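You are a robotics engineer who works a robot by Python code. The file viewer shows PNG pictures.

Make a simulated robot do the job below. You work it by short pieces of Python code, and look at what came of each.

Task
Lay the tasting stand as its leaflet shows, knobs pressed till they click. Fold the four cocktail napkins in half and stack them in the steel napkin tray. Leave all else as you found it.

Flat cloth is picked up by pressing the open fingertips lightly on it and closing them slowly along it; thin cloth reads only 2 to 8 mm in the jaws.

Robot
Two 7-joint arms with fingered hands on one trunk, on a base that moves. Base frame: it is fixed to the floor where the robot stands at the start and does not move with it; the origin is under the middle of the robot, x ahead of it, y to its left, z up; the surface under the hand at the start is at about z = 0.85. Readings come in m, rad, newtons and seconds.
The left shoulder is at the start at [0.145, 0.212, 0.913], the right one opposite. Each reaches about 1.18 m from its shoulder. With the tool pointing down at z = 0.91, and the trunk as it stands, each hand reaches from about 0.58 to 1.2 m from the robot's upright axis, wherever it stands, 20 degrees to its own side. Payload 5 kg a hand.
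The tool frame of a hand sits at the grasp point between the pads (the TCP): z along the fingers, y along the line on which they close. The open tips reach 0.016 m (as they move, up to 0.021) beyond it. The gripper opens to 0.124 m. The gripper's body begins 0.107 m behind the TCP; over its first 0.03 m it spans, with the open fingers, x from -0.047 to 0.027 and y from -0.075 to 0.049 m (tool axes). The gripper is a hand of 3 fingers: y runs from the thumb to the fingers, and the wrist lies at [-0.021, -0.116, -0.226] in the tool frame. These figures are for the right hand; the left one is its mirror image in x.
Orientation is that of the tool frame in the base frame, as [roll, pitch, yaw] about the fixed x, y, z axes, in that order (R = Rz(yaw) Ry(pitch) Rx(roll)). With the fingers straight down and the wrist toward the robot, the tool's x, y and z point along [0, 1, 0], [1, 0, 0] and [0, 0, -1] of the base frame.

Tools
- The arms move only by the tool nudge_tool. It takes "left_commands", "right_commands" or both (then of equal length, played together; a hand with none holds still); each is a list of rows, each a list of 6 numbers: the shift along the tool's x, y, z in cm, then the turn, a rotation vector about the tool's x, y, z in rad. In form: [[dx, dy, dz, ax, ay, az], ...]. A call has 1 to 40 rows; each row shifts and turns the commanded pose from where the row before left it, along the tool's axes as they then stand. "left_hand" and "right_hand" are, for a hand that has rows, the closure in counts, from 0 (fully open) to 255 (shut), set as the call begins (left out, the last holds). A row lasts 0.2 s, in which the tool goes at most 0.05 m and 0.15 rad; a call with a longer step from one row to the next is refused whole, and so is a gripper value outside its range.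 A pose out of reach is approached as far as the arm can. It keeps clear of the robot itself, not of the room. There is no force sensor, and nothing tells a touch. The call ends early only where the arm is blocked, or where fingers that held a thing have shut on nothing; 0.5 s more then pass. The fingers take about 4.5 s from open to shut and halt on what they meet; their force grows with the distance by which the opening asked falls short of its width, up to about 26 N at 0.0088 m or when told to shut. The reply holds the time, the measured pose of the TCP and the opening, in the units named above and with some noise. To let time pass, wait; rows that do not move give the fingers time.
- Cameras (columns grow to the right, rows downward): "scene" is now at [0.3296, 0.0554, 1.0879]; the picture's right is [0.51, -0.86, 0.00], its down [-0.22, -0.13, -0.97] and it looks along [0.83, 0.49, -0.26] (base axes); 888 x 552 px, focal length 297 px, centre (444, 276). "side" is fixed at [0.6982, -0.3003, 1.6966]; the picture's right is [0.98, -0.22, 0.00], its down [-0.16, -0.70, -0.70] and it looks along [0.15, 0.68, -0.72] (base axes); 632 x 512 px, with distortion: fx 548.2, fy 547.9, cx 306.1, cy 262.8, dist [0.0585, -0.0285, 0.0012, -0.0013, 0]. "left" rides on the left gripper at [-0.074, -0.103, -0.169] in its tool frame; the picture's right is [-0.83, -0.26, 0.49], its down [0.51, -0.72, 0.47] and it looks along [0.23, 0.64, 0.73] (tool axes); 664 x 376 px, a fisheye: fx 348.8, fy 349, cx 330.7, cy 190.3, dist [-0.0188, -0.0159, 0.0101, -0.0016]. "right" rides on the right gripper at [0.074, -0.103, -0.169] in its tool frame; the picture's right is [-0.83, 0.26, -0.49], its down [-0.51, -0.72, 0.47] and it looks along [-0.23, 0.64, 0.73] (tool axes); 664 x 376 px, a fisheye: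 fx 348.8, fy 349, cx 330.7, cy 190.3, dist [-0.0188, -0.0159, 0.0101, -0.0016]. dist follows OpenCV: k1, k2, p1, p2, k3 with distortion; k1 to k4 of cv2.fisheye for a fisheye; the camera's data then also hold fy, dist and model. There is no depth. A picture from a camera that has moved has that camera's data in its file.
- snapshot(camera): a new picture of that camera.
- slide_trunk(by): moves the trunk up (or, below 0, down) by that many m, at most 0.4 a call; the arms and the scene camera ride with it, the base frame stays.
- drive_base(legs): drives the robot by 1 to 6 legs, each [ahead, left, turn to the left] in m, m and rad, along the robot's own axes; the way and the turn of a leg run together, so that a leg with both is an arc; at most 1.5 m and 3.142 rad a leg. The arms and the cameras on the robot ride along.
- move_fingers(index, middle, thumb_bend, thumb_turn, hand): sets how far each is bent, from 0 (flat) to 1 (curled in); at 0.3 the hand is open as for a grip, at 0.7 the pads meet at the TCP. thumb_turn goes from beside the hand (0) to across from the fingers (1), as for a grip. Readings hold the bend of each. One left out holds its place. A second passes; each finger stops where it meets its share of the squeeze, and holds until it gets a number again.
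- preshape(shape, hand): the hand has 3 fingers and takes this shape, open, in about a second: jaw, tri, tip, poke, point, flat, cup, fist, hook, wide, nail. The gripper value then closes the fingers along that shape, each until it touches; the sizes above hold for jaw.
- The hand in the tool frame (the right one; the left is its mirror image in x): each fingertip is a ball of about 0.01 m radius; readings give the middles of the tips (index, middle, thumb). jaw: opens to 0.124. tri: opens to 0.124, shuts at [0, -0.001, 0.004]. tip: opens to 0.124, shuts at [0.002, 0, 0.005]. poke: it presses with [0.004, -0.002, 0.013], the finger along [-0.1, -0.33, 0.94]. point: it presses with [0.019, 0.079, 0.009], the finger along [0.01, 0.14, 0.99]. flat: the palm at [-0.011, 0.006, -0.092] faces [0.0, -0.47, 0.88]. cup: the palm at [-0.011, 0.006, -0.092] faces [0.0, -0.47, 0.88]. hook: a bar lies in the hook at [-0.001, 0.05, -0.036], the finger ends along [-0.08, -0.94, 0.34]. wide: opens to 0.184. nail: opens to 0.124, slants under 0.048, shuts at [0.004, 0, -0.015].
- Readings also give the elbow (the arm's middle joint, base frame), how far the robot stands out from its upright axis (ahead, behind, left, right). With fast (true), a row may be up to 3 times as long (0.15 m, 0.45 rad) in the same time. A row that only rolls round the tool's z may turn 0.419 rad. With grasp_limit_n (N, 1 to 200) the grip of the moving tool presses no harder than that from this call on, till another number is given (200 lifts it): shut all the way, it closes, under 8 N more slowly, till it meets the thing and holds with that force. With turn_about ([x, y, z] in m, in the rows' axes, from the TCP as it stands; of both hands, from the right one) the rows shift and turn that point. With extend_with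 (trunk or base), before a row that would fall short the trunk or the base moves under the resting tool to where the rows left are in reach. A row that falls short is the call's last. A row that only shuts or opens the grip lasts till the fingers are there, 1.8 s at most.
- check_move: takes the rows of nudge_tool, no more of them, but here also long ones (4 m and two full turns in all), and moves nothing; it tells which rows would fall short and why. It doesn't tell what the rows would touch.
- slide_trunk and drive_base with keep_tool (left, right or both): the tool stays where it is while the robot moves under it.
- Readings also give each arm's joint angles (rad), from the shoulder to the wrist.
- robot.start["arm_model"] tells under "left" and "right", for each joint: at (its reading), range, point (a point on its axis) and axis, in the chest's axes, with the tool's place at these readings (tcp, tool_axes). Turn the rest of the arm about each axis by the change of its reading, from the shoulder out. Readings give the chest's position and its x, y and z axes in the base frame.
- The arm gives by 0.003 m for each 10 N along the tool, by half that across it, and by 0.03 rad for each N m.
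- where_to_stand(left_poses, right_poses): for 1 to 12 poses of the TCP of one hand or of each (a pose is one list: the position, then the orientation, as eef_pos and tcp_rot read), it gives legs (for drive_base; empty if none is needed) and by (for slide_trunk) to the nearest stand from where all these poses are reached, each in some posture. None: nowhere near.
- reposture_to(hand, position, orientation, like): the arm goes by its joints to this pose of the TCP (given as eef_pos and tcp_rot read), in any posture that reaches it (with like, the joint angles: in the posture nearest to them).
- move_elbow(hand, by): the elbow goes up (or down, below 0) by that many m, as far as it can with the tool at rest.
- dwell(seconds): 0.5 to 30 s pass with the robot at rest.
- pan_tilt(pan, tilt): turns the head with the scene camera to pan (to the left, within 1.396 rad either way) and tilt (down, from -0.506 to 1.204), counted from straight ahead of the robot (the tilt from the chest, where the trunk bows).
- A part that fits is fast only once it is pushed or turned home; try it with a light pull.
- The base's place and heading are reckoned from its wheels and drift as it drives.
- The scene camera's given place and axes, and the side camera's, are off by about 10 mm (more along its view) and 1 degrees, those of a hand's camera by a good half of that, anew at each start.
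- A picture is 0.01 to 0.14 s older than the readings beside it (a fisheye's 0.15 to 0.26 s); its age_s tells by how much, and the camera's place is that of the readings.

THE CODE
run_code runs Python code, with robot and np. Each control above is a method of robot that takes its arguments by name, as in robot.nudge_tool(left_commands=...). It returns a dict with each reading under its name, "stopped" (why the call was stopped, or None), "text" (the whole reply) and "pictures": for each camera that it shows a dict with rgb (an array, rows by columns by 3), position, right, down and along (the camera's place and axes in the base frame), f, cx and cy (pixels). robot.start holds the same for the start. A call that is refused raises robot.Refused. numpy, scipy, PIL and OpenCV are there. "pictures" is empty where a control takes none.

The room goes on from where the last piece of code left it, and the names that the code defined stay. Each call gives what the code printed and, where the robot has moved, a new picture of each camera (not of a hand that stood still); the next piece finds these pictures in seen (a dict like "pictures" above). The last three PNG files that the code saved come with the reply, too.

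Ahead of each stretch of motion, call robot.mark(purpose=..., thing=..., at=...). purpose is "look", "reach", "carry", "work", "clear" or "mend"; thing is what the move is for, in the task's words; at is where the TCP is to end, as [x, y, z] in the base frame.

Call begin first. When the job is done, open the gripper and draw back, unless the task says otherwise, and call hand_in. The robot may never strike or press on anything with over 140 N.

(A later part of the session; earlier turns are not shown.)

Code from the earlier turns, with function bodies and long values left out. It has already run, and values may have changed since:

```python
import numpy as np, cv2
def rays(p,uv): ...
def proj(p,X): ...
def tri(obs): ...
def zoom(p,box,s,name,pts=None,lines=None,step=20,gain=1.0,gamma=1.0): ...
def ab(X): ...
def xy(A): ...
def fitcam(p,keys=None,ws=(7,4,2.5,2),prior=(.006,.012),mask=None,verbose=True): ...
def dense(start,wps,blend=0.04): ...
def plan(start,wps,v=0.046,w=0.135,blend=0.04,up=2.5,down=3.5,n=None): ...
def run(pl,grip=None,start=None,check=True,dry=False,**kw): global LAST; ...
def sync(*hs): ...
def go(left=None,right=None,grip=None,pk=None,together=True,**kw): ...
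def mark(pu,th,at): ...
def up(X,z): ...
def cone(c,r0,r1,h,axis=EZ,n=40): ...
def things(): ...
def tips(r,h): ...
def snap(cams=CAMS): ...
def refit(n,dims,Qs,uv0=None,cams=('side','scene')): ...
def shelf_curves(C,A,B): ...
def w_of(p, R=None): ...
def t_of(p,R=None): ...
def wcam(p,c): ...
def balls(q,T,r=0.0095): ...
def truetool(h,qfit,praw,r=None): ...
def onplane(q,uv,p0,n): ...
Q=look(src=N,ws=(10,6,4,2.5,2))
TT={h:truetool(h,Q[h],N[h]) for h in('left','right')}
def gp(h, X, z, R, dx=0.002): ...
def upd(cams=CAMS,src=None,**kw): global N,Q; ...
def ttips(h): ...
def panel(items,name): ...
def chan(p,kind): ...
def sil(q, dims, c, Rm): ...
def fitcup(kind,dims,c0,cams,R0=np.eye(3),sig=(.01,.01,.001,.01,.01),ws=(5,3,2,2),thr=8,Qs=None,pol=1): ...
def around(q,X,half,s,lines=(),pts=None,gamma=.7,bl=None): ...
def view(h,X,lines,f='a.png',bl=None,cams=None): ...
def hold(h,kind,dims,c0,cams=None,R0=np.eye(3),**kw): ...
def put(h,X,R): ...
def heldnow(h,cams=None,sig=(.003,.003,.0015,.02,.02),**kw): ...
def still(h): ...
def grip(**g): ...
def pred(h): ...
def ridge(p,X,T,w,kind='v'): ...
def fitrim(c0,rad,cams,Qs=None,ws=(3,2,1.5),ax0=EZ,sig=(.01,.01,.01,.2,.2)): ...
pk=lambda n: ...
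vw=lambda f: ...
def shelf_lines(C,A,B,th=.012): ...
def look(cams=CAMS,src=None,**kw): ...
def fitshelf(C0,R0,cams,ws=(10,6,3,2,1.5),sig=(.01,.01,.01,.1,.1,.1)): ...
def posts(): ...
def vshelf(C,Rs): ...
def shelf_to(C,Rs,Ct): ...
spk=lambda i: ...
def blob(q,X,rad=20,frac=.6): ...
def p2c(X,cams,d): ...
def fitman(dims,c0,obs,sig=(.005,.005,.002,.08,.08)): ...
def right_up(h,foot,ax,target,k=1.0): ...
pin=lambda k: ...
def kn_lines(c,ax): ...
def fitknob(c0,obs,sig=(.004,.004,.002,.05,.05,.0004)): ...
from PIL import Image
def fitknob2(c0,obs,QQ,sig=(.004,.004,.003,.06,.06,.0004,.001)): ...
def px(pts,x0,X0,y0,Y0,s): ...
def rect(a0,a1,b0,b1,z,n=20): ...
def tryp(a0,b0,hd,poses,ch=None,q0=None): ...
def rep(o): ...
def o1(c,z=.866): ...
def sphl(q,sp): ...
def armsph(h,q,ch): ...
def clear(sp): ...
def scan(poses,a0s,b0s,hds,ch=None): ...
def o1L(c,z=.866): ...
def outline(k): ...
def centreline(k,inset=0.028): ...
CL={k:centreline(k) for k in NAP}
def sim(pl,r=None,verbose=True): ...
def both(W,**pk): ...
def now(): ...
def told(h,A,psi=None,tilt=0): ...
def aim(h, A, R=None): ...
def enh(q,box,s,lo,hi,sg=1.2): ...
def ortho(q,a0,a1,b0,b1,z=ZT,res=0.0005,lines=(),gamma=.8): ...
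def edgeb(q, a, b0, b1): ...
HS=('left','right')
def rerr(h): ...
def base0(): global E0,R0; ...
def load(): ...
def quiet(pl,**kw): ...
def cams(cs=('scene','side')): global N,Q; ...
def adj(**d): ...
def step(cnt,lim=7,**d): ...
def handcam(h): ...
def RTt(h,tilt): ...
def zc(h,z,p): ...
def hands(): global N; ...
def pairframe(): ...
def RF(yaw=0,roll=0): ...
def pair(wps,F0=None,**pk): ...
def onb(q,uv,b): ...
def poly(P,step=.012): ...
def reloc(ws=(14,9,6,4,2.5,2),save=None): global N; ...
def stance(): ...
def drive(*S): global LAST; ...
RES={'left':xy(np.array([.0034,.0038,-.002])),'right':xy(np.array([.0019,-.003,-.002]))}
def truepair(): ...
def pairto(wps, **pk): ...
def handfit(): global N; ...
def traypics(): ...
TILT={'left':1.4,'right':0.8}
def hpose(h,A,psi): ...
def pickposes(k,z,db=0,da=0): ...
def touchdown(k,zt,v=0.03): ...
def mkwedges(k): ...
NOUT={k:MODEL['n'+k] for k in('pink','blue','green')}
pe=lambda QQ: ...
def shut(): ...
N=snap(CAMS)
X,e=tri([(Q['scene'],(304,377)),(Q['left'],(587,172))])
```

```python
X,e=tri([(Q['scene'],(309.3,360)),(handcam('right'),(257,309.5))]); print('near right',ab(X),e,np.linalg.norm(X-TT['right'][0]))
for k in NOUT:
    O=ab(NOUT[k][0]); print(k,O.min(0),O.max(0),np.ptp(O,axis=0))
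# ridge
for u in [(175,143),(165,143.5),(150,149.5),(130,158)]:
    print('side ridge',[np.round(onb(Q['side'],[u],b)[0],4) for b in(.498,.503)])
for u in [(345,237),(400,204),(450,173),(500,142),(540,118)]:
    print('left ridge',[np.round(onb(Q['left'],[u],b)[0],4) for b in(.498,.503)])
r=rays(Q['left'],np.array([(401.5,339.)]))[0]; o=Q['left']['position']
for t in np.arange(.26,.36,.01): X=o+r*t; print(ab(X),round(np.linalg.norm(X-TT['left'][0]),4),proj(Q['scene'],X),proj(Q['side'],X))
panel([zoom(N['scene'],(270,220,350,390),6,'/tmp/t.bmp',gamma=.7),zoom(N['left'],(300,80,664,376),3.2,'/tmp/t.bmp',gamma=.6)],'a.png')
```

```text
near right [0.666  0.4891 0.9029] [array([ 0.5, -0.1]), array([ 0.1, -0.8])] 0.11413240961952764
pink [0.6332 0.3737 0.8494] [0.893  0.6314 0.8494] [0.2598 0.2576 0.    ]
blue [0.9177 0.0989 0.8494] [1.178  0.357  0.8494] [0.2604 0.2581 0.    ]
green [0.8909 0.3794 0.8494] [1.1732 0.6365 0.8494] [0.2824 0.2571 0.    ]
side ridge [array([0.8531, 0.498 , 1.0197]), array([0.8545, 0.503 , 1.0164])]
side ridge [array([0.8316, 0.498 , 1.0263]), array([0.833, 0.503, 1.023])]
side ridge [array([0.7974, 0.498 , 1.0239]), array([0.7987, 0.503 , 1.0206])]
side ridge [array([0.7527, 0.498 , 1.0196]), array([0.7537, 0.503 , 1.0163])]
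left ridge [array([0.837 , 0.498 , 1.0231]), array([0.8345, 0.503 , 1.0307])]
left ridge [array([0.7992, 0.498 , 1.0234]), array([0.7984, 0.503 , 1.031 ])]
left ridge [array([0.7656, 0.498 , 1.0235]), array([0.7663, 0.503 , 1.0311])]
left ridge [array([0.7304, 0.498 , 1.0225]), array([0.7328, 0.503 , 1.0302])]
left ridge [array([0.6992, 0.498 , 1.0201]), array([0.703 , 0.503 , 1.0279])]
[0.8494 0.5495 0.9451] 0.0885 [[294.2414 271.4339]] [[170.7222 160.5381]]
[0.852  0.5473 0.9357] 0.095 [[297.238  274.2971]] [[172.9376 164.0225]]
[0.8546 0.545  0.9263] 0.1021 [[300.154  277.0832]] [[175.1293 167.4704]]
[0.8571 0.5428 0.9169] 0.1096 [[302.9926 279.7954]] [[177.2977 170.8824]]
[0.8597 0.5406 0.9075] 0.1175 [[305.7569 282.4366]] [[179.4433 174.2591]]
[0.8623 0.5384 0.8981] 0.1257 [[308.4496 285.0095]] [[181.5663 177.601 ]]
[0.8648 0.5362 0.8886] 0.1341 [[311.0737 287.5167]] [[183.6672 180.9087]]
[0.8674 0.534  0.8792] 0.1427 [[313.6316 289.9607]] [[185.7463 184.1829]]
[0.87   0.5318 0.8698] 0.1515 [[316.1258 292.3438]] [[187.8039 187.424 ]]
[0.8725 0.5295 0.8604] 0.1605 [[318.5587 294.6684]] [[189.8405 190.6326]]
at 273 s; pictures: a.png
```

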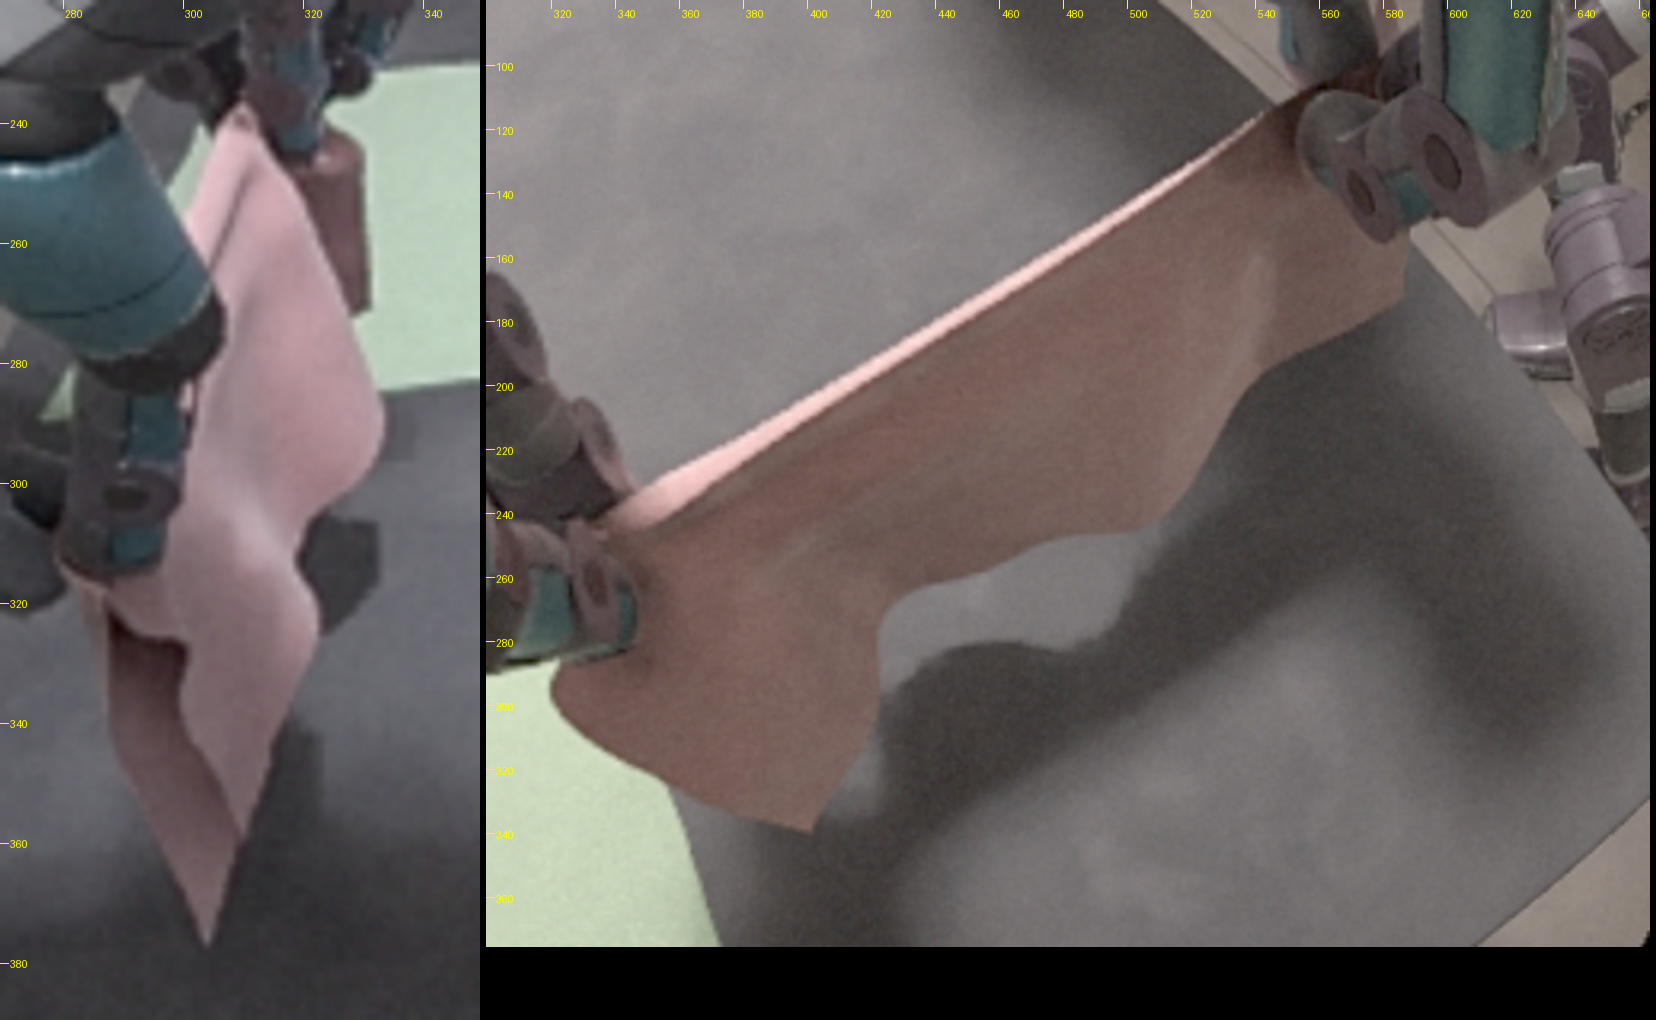

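```python
pl=pairto([((0.785,0.43,1.163),0)],v=0.03); sim(pl)
mark('carry','pink napkin',pl['left'][-1][0])
r=run(pl); 
if r is not None: load(); now(); print(truepair(),stance())
```

```text
9 {'room': (np.float64(0.208), 'right', 'brass10', 0), 'self': (np.float64(0.098), 14, 13, 0), 'lim': (np.float64(0.32), 'right', 2, 0)} {'left': array([0.65, 0.88, 1.26]), 'right': array([ 0.46, -0.04,  1.29])}
left n 9 t 275.4 at [0.8824 0.4255 1.1658] err mm [0.1 0.4 0.1] rot [ 0.004  0.002 -0.003] gap 0.0 elbow [0.65 0.88 1.26] q [0.061, 1.758, 0.84, 1.794, 2.175, -1.307, -0.59]
right n 9 t 275.4 at [0.6949 0.4353 1.1645] err mm [ 2.4  0.1 -0.2] rot [ 0.004  0.002 -0.   ] gap 0.0016 elbow [ 0.46 -0.04  1.31] q [2.426, 0.007, -1.41, 1.609, 2.217, -1.143, -0.567]
left z 1.1658 press mm 0.1 roll 0.0037 gap 0.0 [[-0.0088, 0.0069, 0.0056], [0.0157, 0.0046, 0.0052], [-0.0001, -0.0094, 0.0049]]
right z 1.1645 press mm -0.2 roll 0.0041 gap 0.0016 [[0.0077, 0.0049, 0.0039], [-0.0148, 0.0074, 0.0037], [-0.0023, -0.011, 0.0018]]
left clear (np.float64(0.3285106700899853), 'wall4')
right clear (np.float64(0.3061959991420508), 'brass10')
(array([0.785, 0.43 , 1.163]), np.float64(-0.012129470400567902)) [  0.1196   0.4075 -34.4496]
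at 275 s; pictures: scene, right, left, side
```

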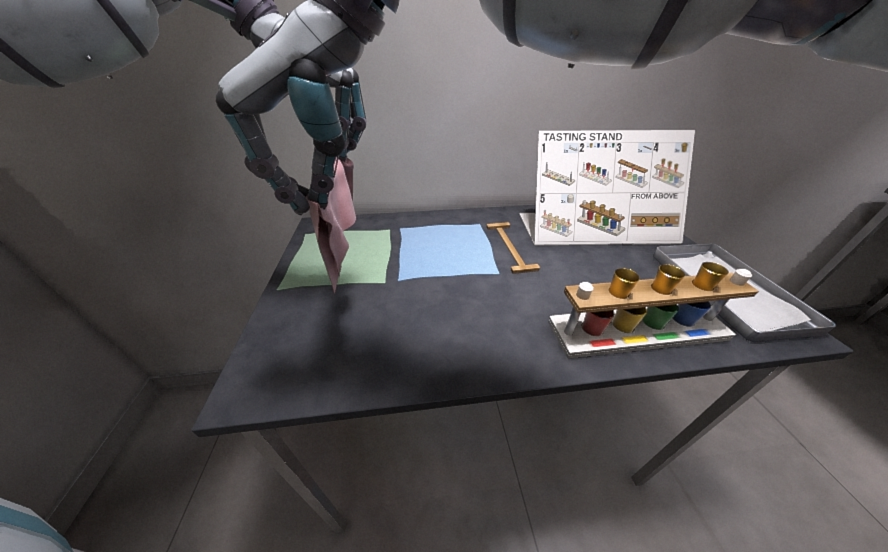

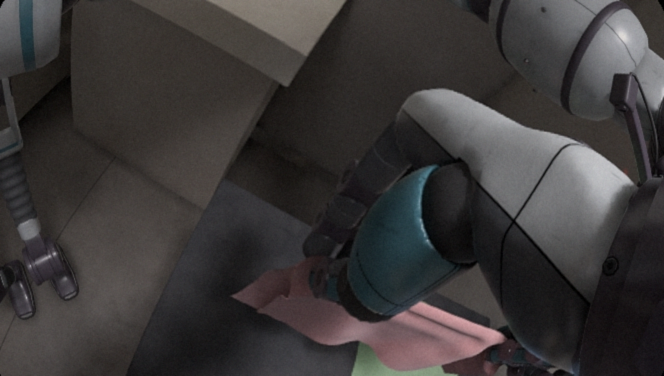

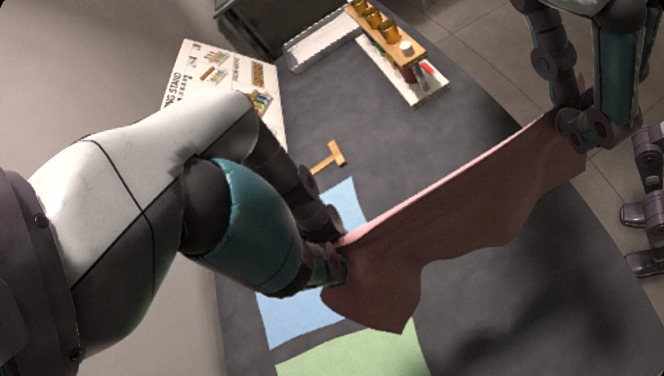

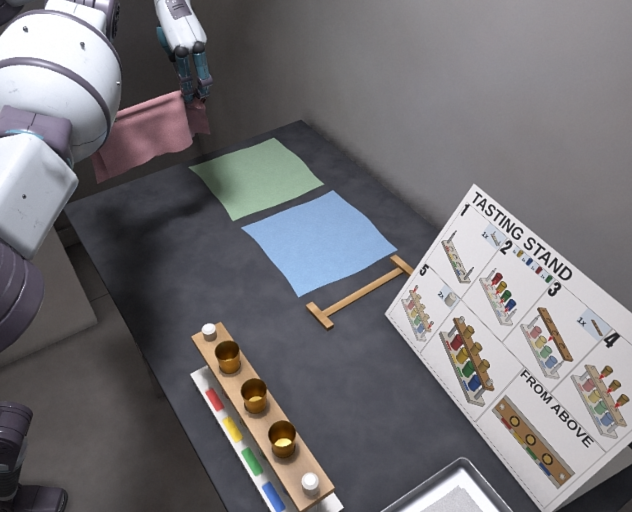

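```python
mark('carry','pink napkin',t_of(xy(np.array([0.89,-0.32,1.163]))))
drive((0.13,-0.338,stance()[2])); reloc(save='s.png'); print(truepair()); base0()
handfit(); traypics()
```

```text
legs [[ 0.43  -0.609  0.   ]] t 281.1 stopped None gaps [0.0, 0.0016]
fit n 510 inl 503 med 0.19 x [-0.0025 -0.0044  0.0005  0.0011  0.0012  0.0102]
tilt [0.0011 0.0012] dz 0.0 DR yaw 0.0296 base [  0.138  -0.333 -34.722]
(array([ 0.8097, -0.315 ,  1.1627]), np.float64(-0.18766484943933084))
left true [ 0.9068 -0.3136  1.1629] n 97 res mm [ 6.7  5.3 -2.6]
right true [ 0.716  -0.3134  1.1633] n 278 res mm [ 2.8 -1.7 -1.2]
at 282 s; pictures: scene, right, left, side, s.png, a.png
```

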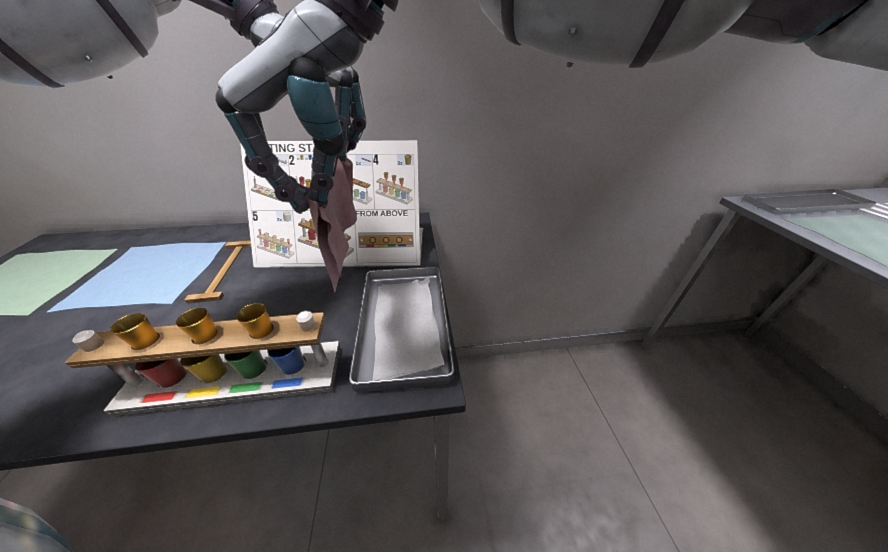

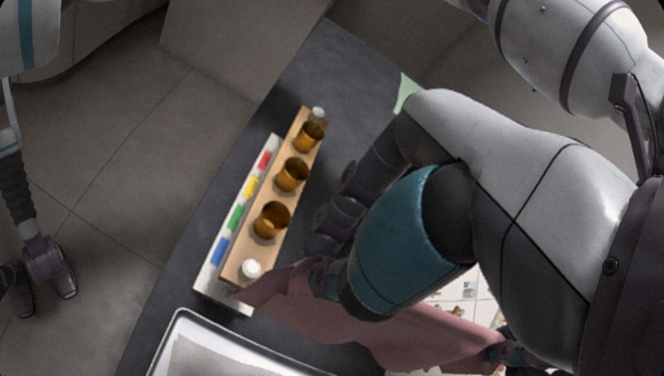

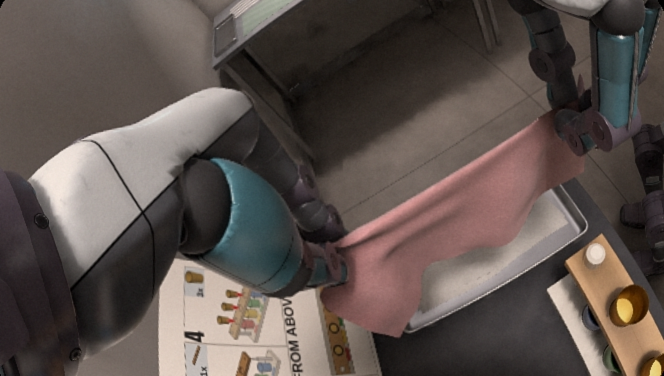

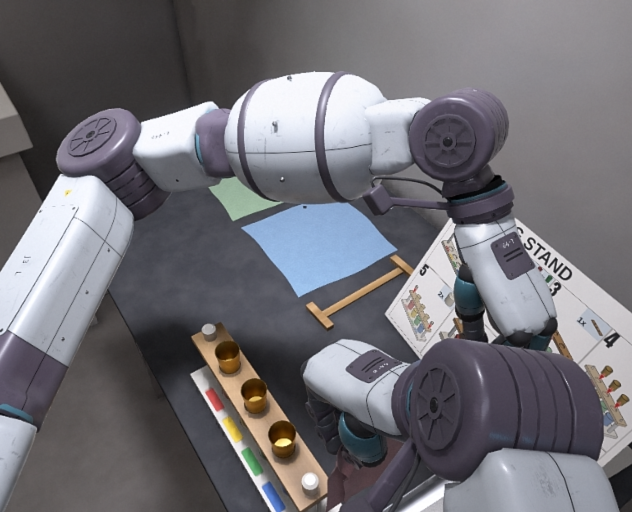

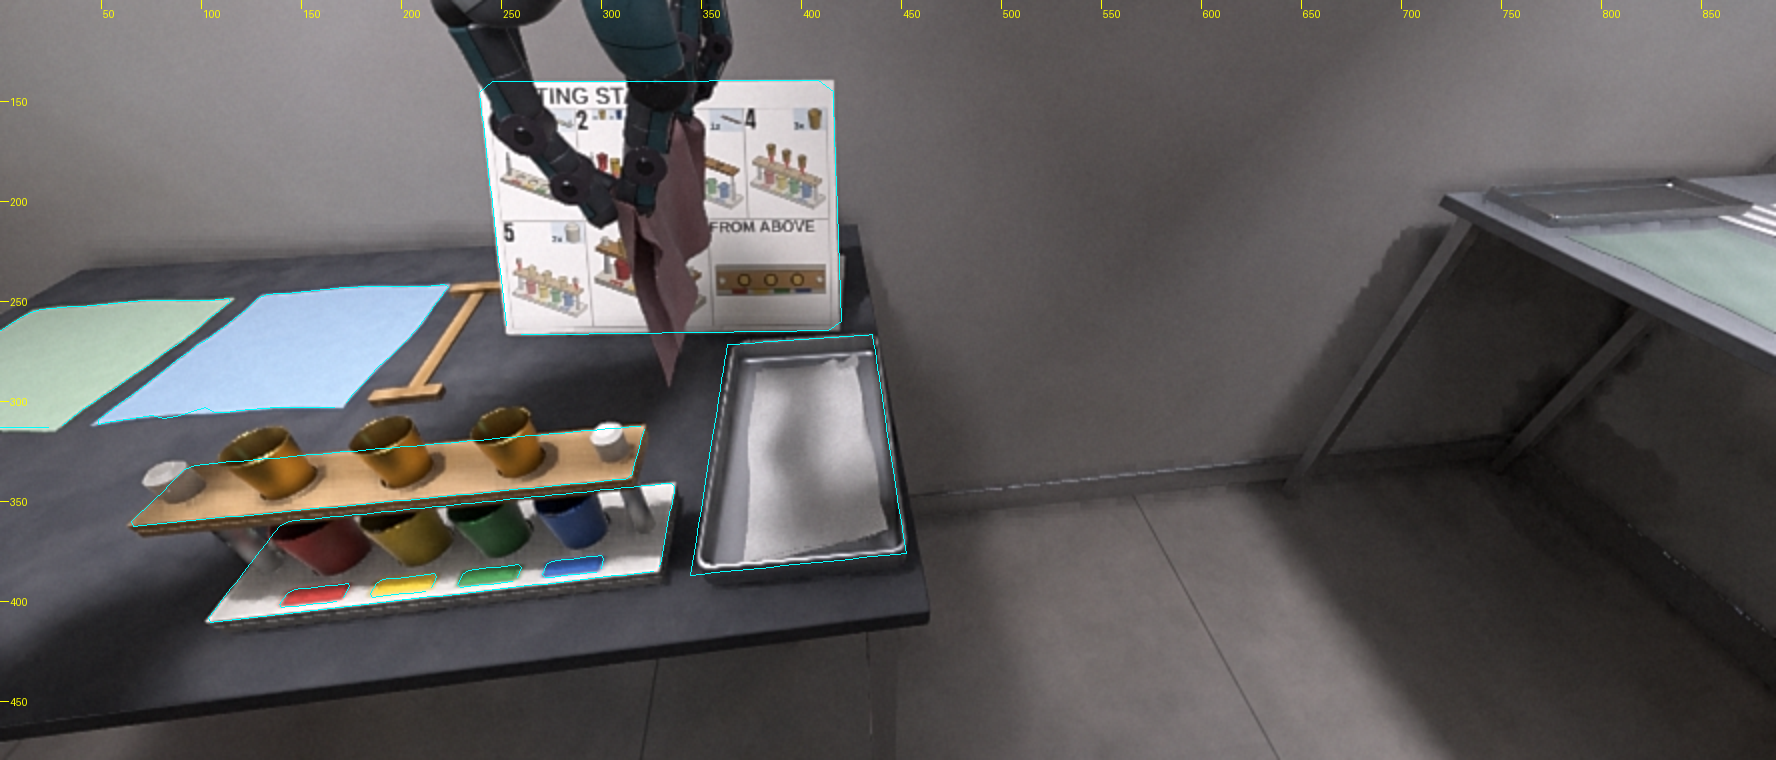

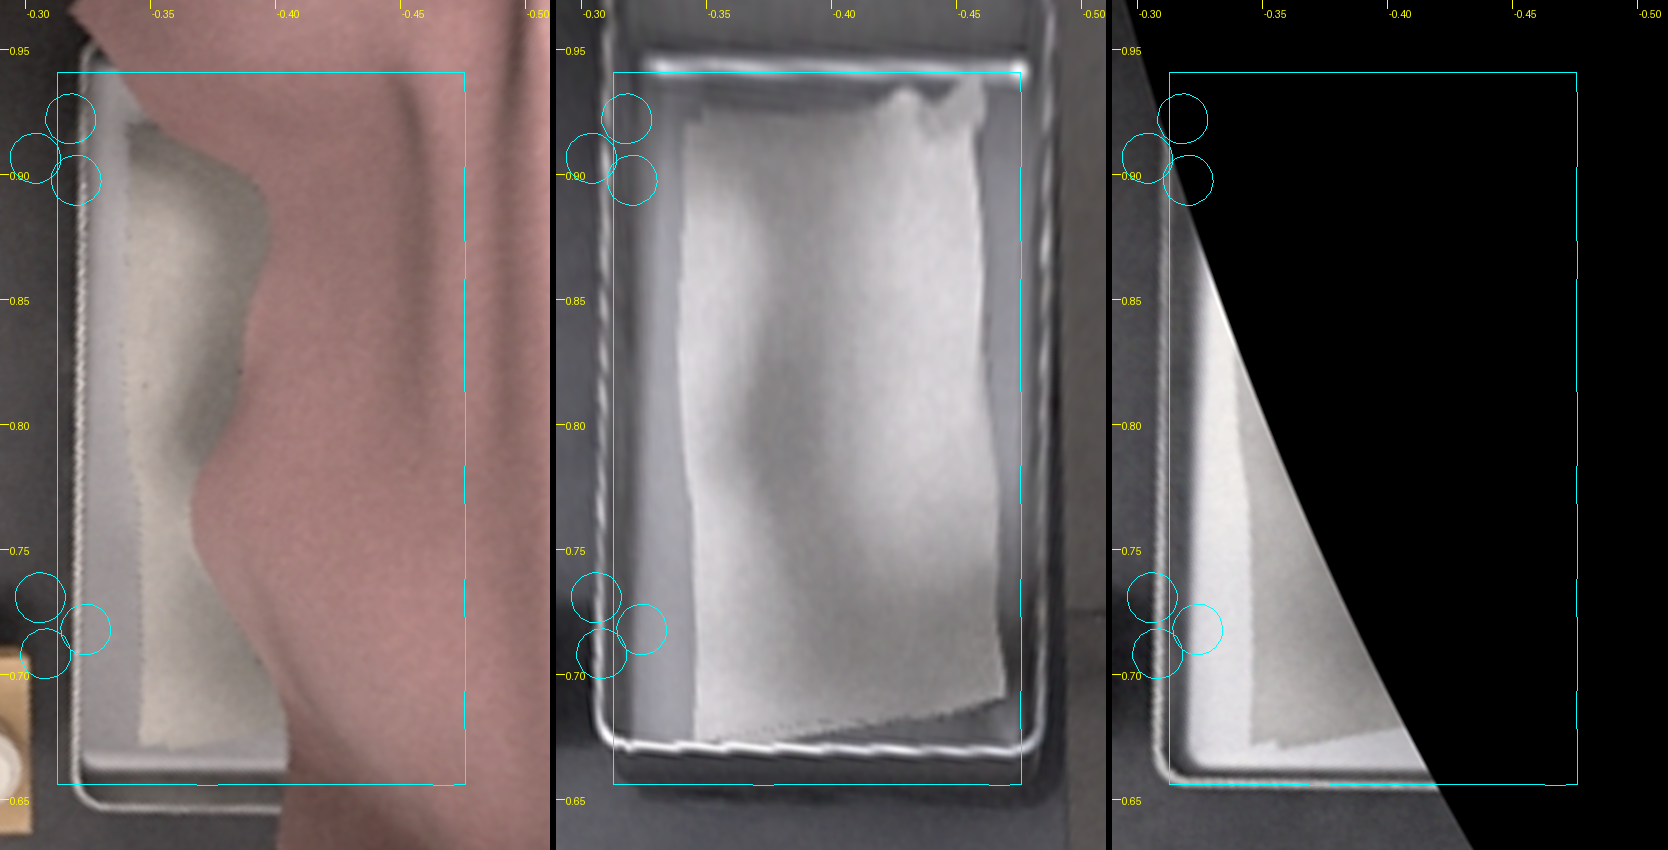

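```python
pl=pairto([((0.803,-0.340,1.06),-1.0,0.03),((0.803,-0.343,0.995),-2.0)],v=0.028,down=5); sim(pl)
mark('carry','pink napkin',pl['left'][-1][0])
r=run(pl)
if r is not None: load(); now(); print(truepair()); handfit(); traypics()
```

```text
10 {'room': (np.float64(0.063), 'right', 'knobs16', 9), 'self': (np.float64(0.096), 14, 13, 0), 'lim': (np.float64(0.41), 'right', 2, 0)} {'left': array([0.68, 0.13, 1.22]), 'right': array([ 0.46, -0.82,  1.23])}
left n 10 t 284.8 at [ 0.8873 -0.3528  0.9983] err mm [-1.2  1.2  0.5] rot [ 0.002 -0.003  0.004] gap 0.0 elbow [0.68 0.14 1.23] q [-0.113, 1.721, 0.703, 1.918, 2.073, -1.014, -0.668]
right n 10 t 284.8 at [ 0.7028 -0.3336  0.9977] err mm [0.4 1.9 0.9] rot [-0.    -0.003  0.006] gap 0.0016 elbow [ 0.46 -0.82  1.23] q [2.262, 0.073, -1.59, 1.758, 2.035, -0.955, -0.574]
left z 0.9983 press mm 0.5 roll 0.0018 gap 0.0 [[-0.0088, 0.0069, 0.0056], [0.0157, 0.0046, 0.0052], [-0.0001, -0.0094, 0.0049]]
right z 0.9977 press mm 0.9 roll -0.0002 gap 0.0016 [[0.0076, 0.0059, 0.0048], [-0.0148, 0.0074, 0.0037], [-0.0023, -0.011, 0.0018]]
left clear (np.float64(0.1527676773414618), 'stand15')
right clear (np.float64(0.06310727299807137), 'knobs16')
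(array([ 0.803, -0.343,  0.995]), np.float64(-1.9781850535563816))
left true [ 0.8996 -0.3416  1.007 ] n 36 res mm [7.6 7.  8.7]
right true [ 0.7106 -0.3368  0.9952] n 316 res mm [ 3.6 -2.  -2.5]
at 285 s; pictures: scene, right, left, side, a.png
```

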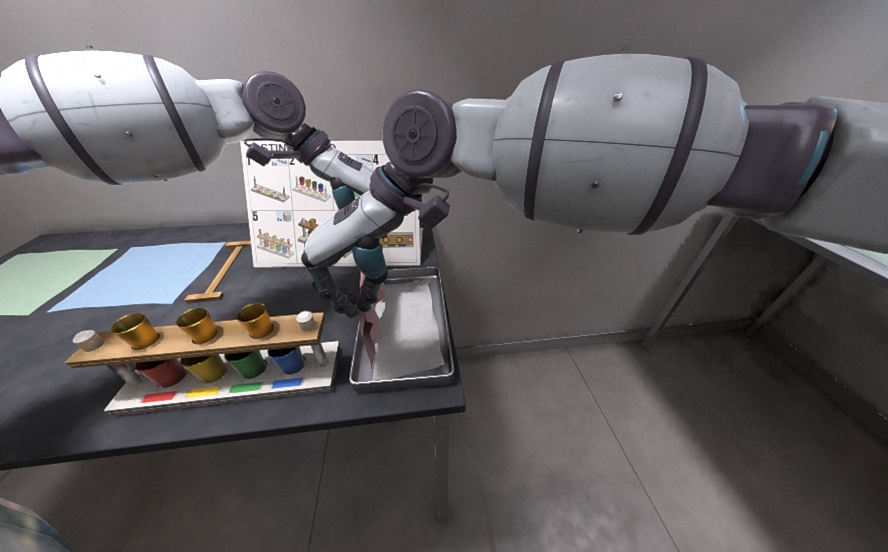

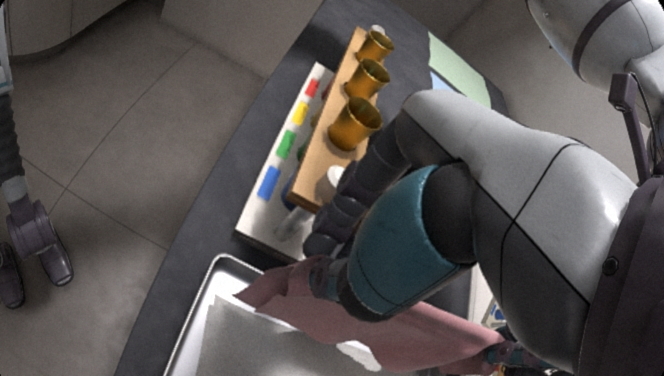

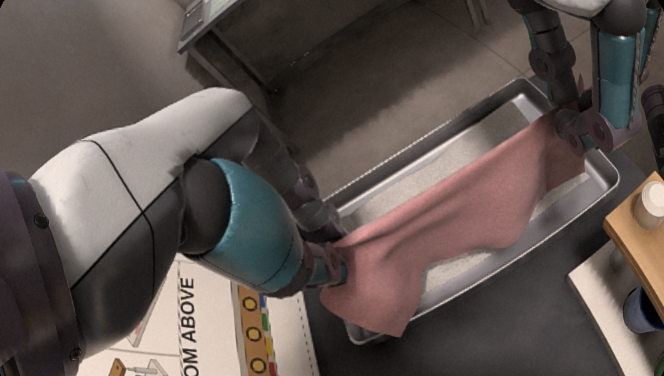

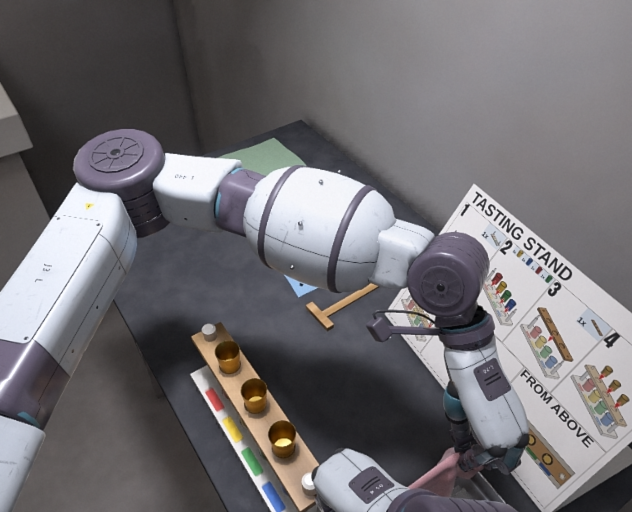

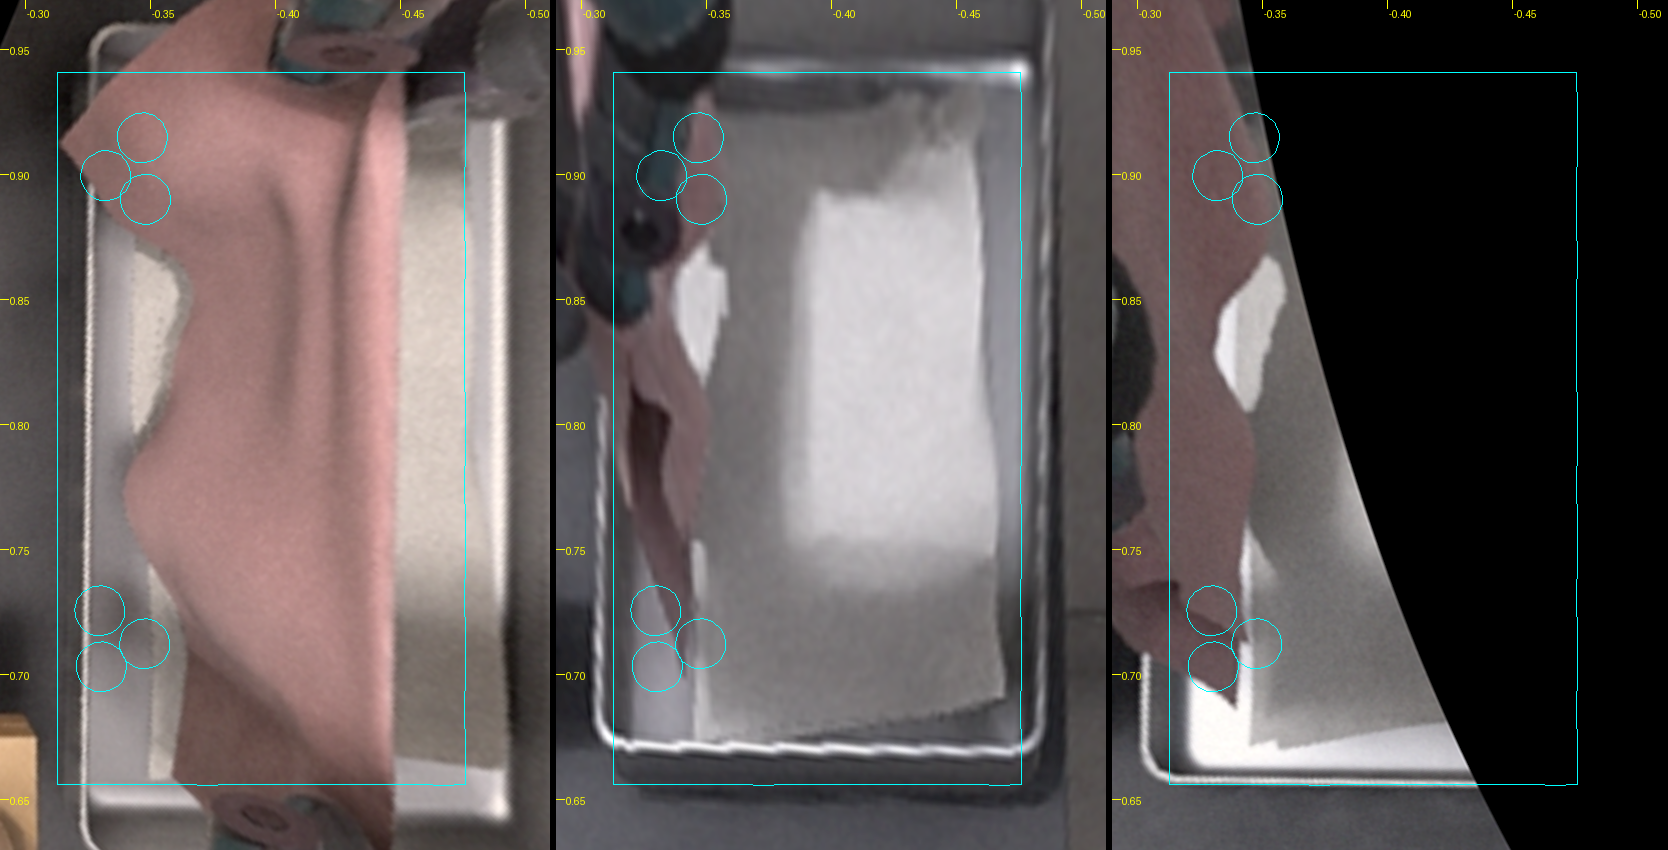

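```python
pl=pairto([((0.802,-0.344,0.974),-2.0,0.012),((0.802,-0.390,0.927),-1.3,0.02),((0.802,-0.424,0.895),-0.8,0.01),((0.802,-0.438,0.8815),-0.8)],v=0.016,down=4); sim(pl)
mark('work','pink napkin',pl['left'][-1][0])
r=run(pl)
if r is not None: load(); now(); print(truepair()); handfit(); traypics()
```

```text
13 {'room': (np.float64(0.029), 'right', 'knobs16', 4), 'self': (np.float64(0.096), 14, 13, 0), 'lim': (np.float64(0.48), 'right', 2, 0)} {'left': array([0.74, 0.05, 1.26]), 'right': array([ 0.42, -0.88,  1.16])}
left n 13 t 288.2 at [ 0.8834 -0.4457  0.885 ] err mm [-1.6  1.4  0.8] rot [-0.001  0.005  0.   ] gap 0.0 elbow [0.73 0.05 1.26] q [-0.384, 1.962, 0.66, 1.89, 2.115, -0.63, -0.663]
right n 13 t 288.2 at [ 0.699  -0.4307  0.8843] err mm [0.5 1.7 1. ] rot [-0.001  0.002  0.002] gap 0.0016 elbow [ 0.42 -0.88  1.16] q [2.119, 0.225, -1.686, 1.773, 1.986, -0.941, -0.778]
left z 0.8850 press mm 0.8 roll -0.0008 gap 0.0 [[-0.0088, 0.0069, 0.0056], [0.0157, 0.0046, 0.0052], [-0.0001, -0.0094, 0.0049]]
right z 0.8843 press mm 1.0 roll -0.0009 gap 0.0016 [[0.0089, 0.005, 0.0041], [-0.0148, 0.0074, 0.0037], [-0.0023, -0.011, 0.0018]]
left clear (np.float64(0.10911501861314478), 'stand14')
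right clear (np.float64(0.06934316205140009), 'stand16')
(array([ 0.802 , -0.438 ,  0.8815]), np.float64(-0.8139617232673011))
left true [ 0.8945 -0.4372  0.8859] n 9 res mm [3.8 4.3 0.9]
right true [ 0.7083 -0.4336  0.8827] n 335 res mm [ 2.3 -1.7 -1.6]
at 288 s; pictures: scene, right, left, side, a.png
```

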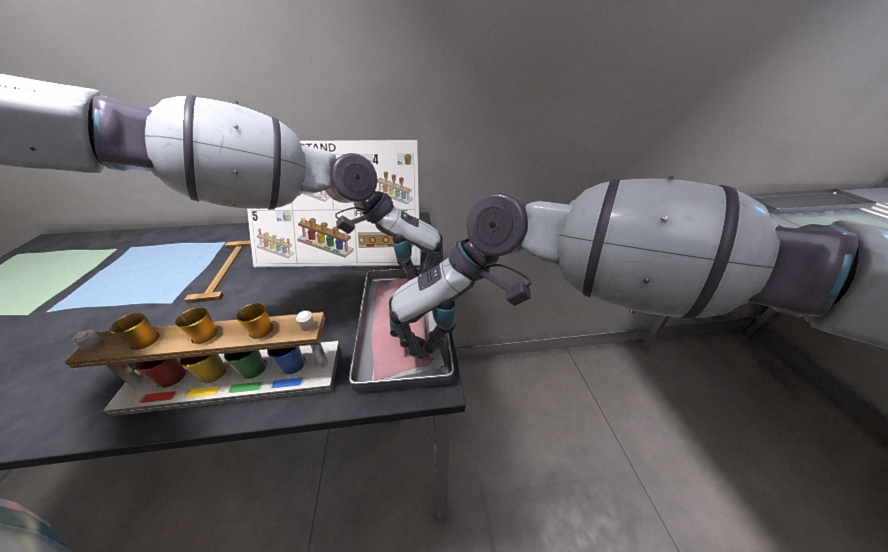

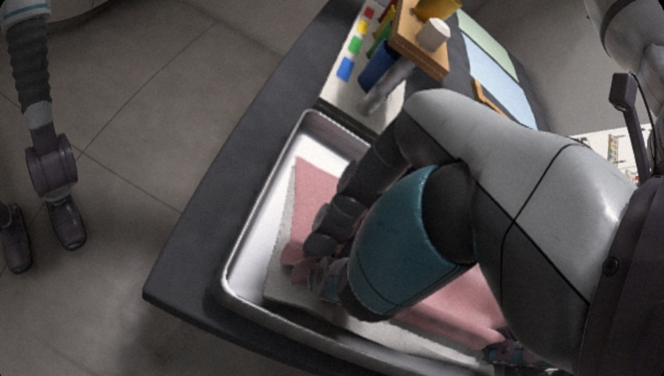

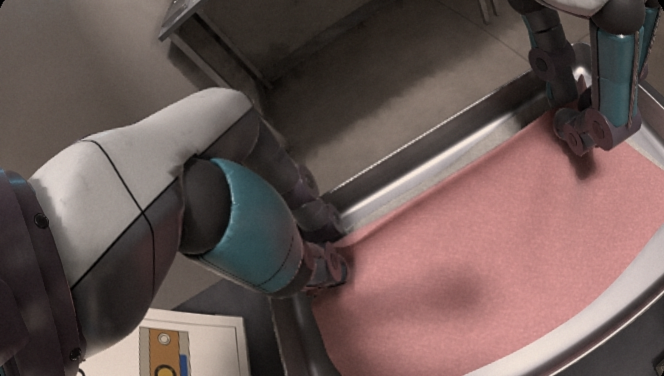

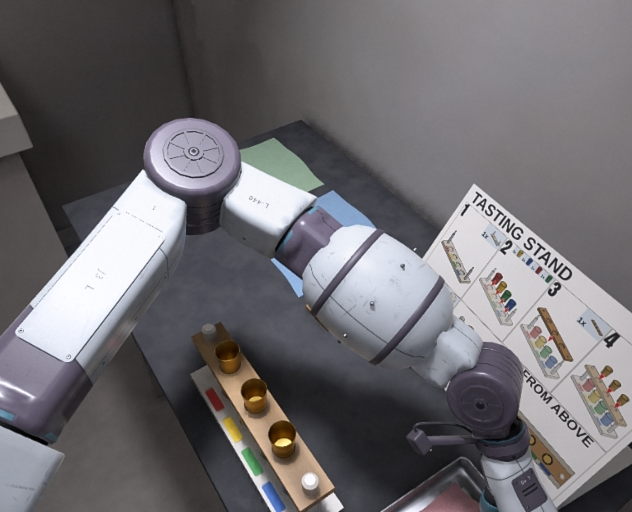

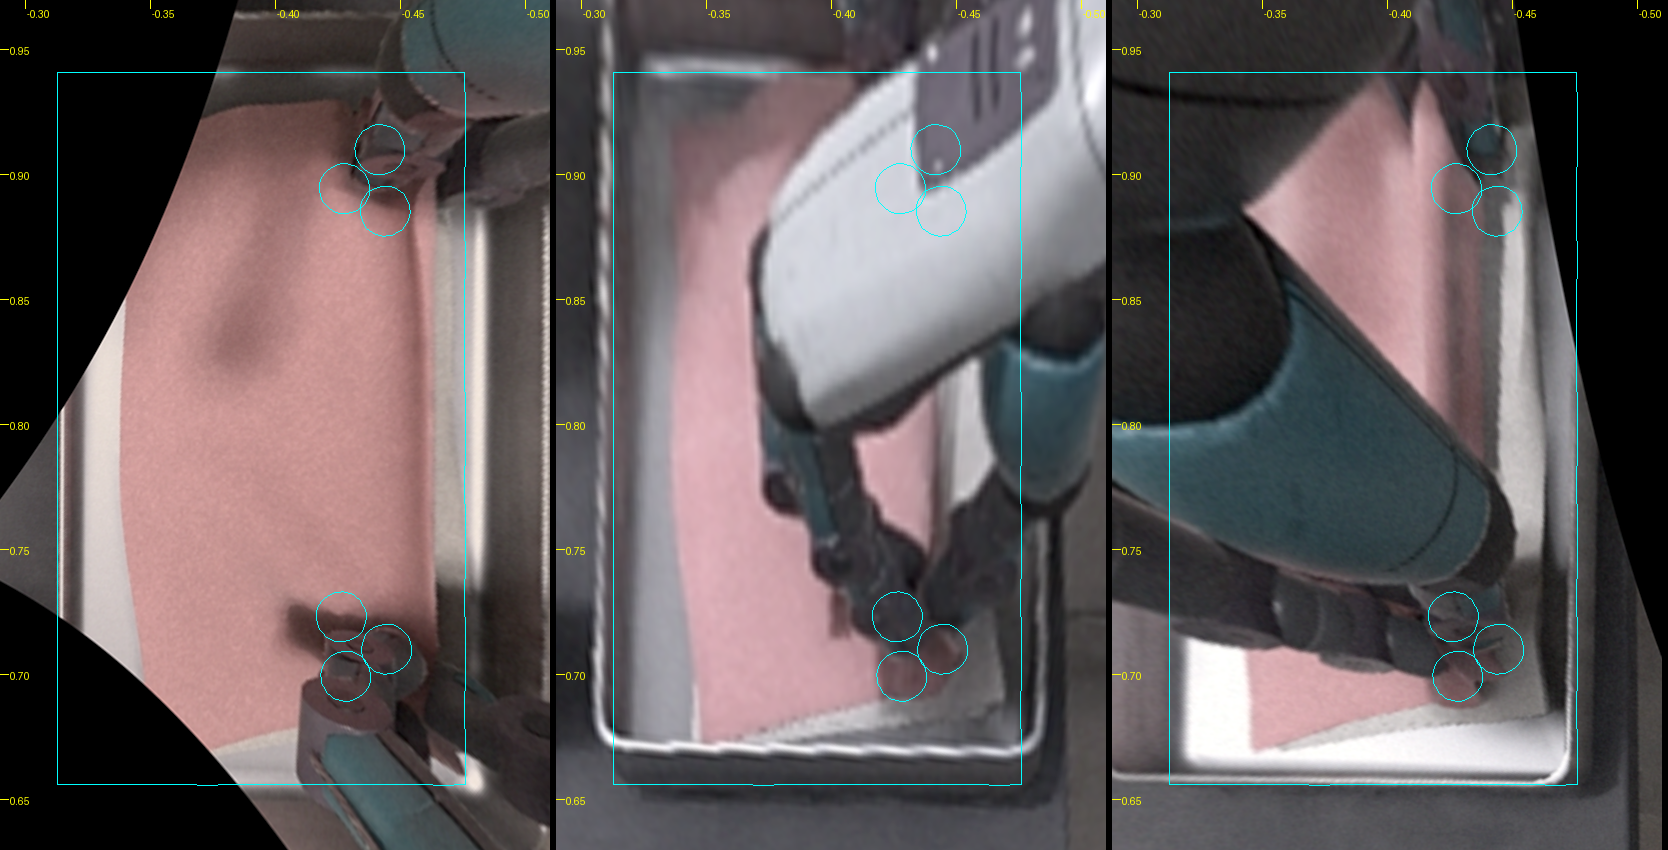

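```python
pl=pairto([((0.802,-0.449,0.897),-0.8,0.006),((0.802,-0.456,0.945),-0.8)],v=0.014,down=3)
mark('clear','pink napkin',pl['left'][-1][0])
r=quiet({h:still(h)*3 for h in HS},grip={h:220 for h in HS}); load()
if r['stopped']: sync(); base0(); pl=pairto([((0.802,-0.449,0.897),-0.8,0.006),((0.802,-0.456,0.945),-0.8)],v=0.014,down=3)
r=run(pl); handfit(); traypics()
```

```text
left z 0.8842 press mm -0.0 roll -0.0008 gap 0.0192 [[-0.0091, 0.0184, 0.0049], [0.0151, 0.0194, 0.0041], [0.0001, -0.0183, 0.0026]]
right z 0.8838 press mm 0.6 roll -0.0028 gap 0.0176 [[0.009, 0.018, 0.0044], [-0.0153, 0.0177, 0.0041], [0.0002, -0.0197, 0.0039]]
left n 8 t 291.5 at [ 0.884  -0.4633  0.9483] err mm [-0.4  1.7  0.6] rot [-0.001  0.003 -0.   ] gap 0.0192 elbow [0.73 0.04 1.29] q [-0.304, 1.99, 0.691, 1.885, 2.143, -0.709, -0.607]
right n 8 t 291.5 at [ 0.698  -0.4494  0.9474] err mm [0.1 1.  0.7] rot [-0.002  0.001  0.001] gap 0.0176 elbow [ 0.4  -0.89  1.19] q [2.178, 0.262, -1.621, 1.782, 2.053, -1.014, -0.777]
left true [ 0.8958 -0.455   0.9492] n 14 res mm [4.  4.2 0.9]
right true [ 0.7072 -0.4516  0.9437] n 348 res mm [ 1.7 -0.9 -3.7]
at 292 s; pictures: scene, right, left, side, a.png
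```

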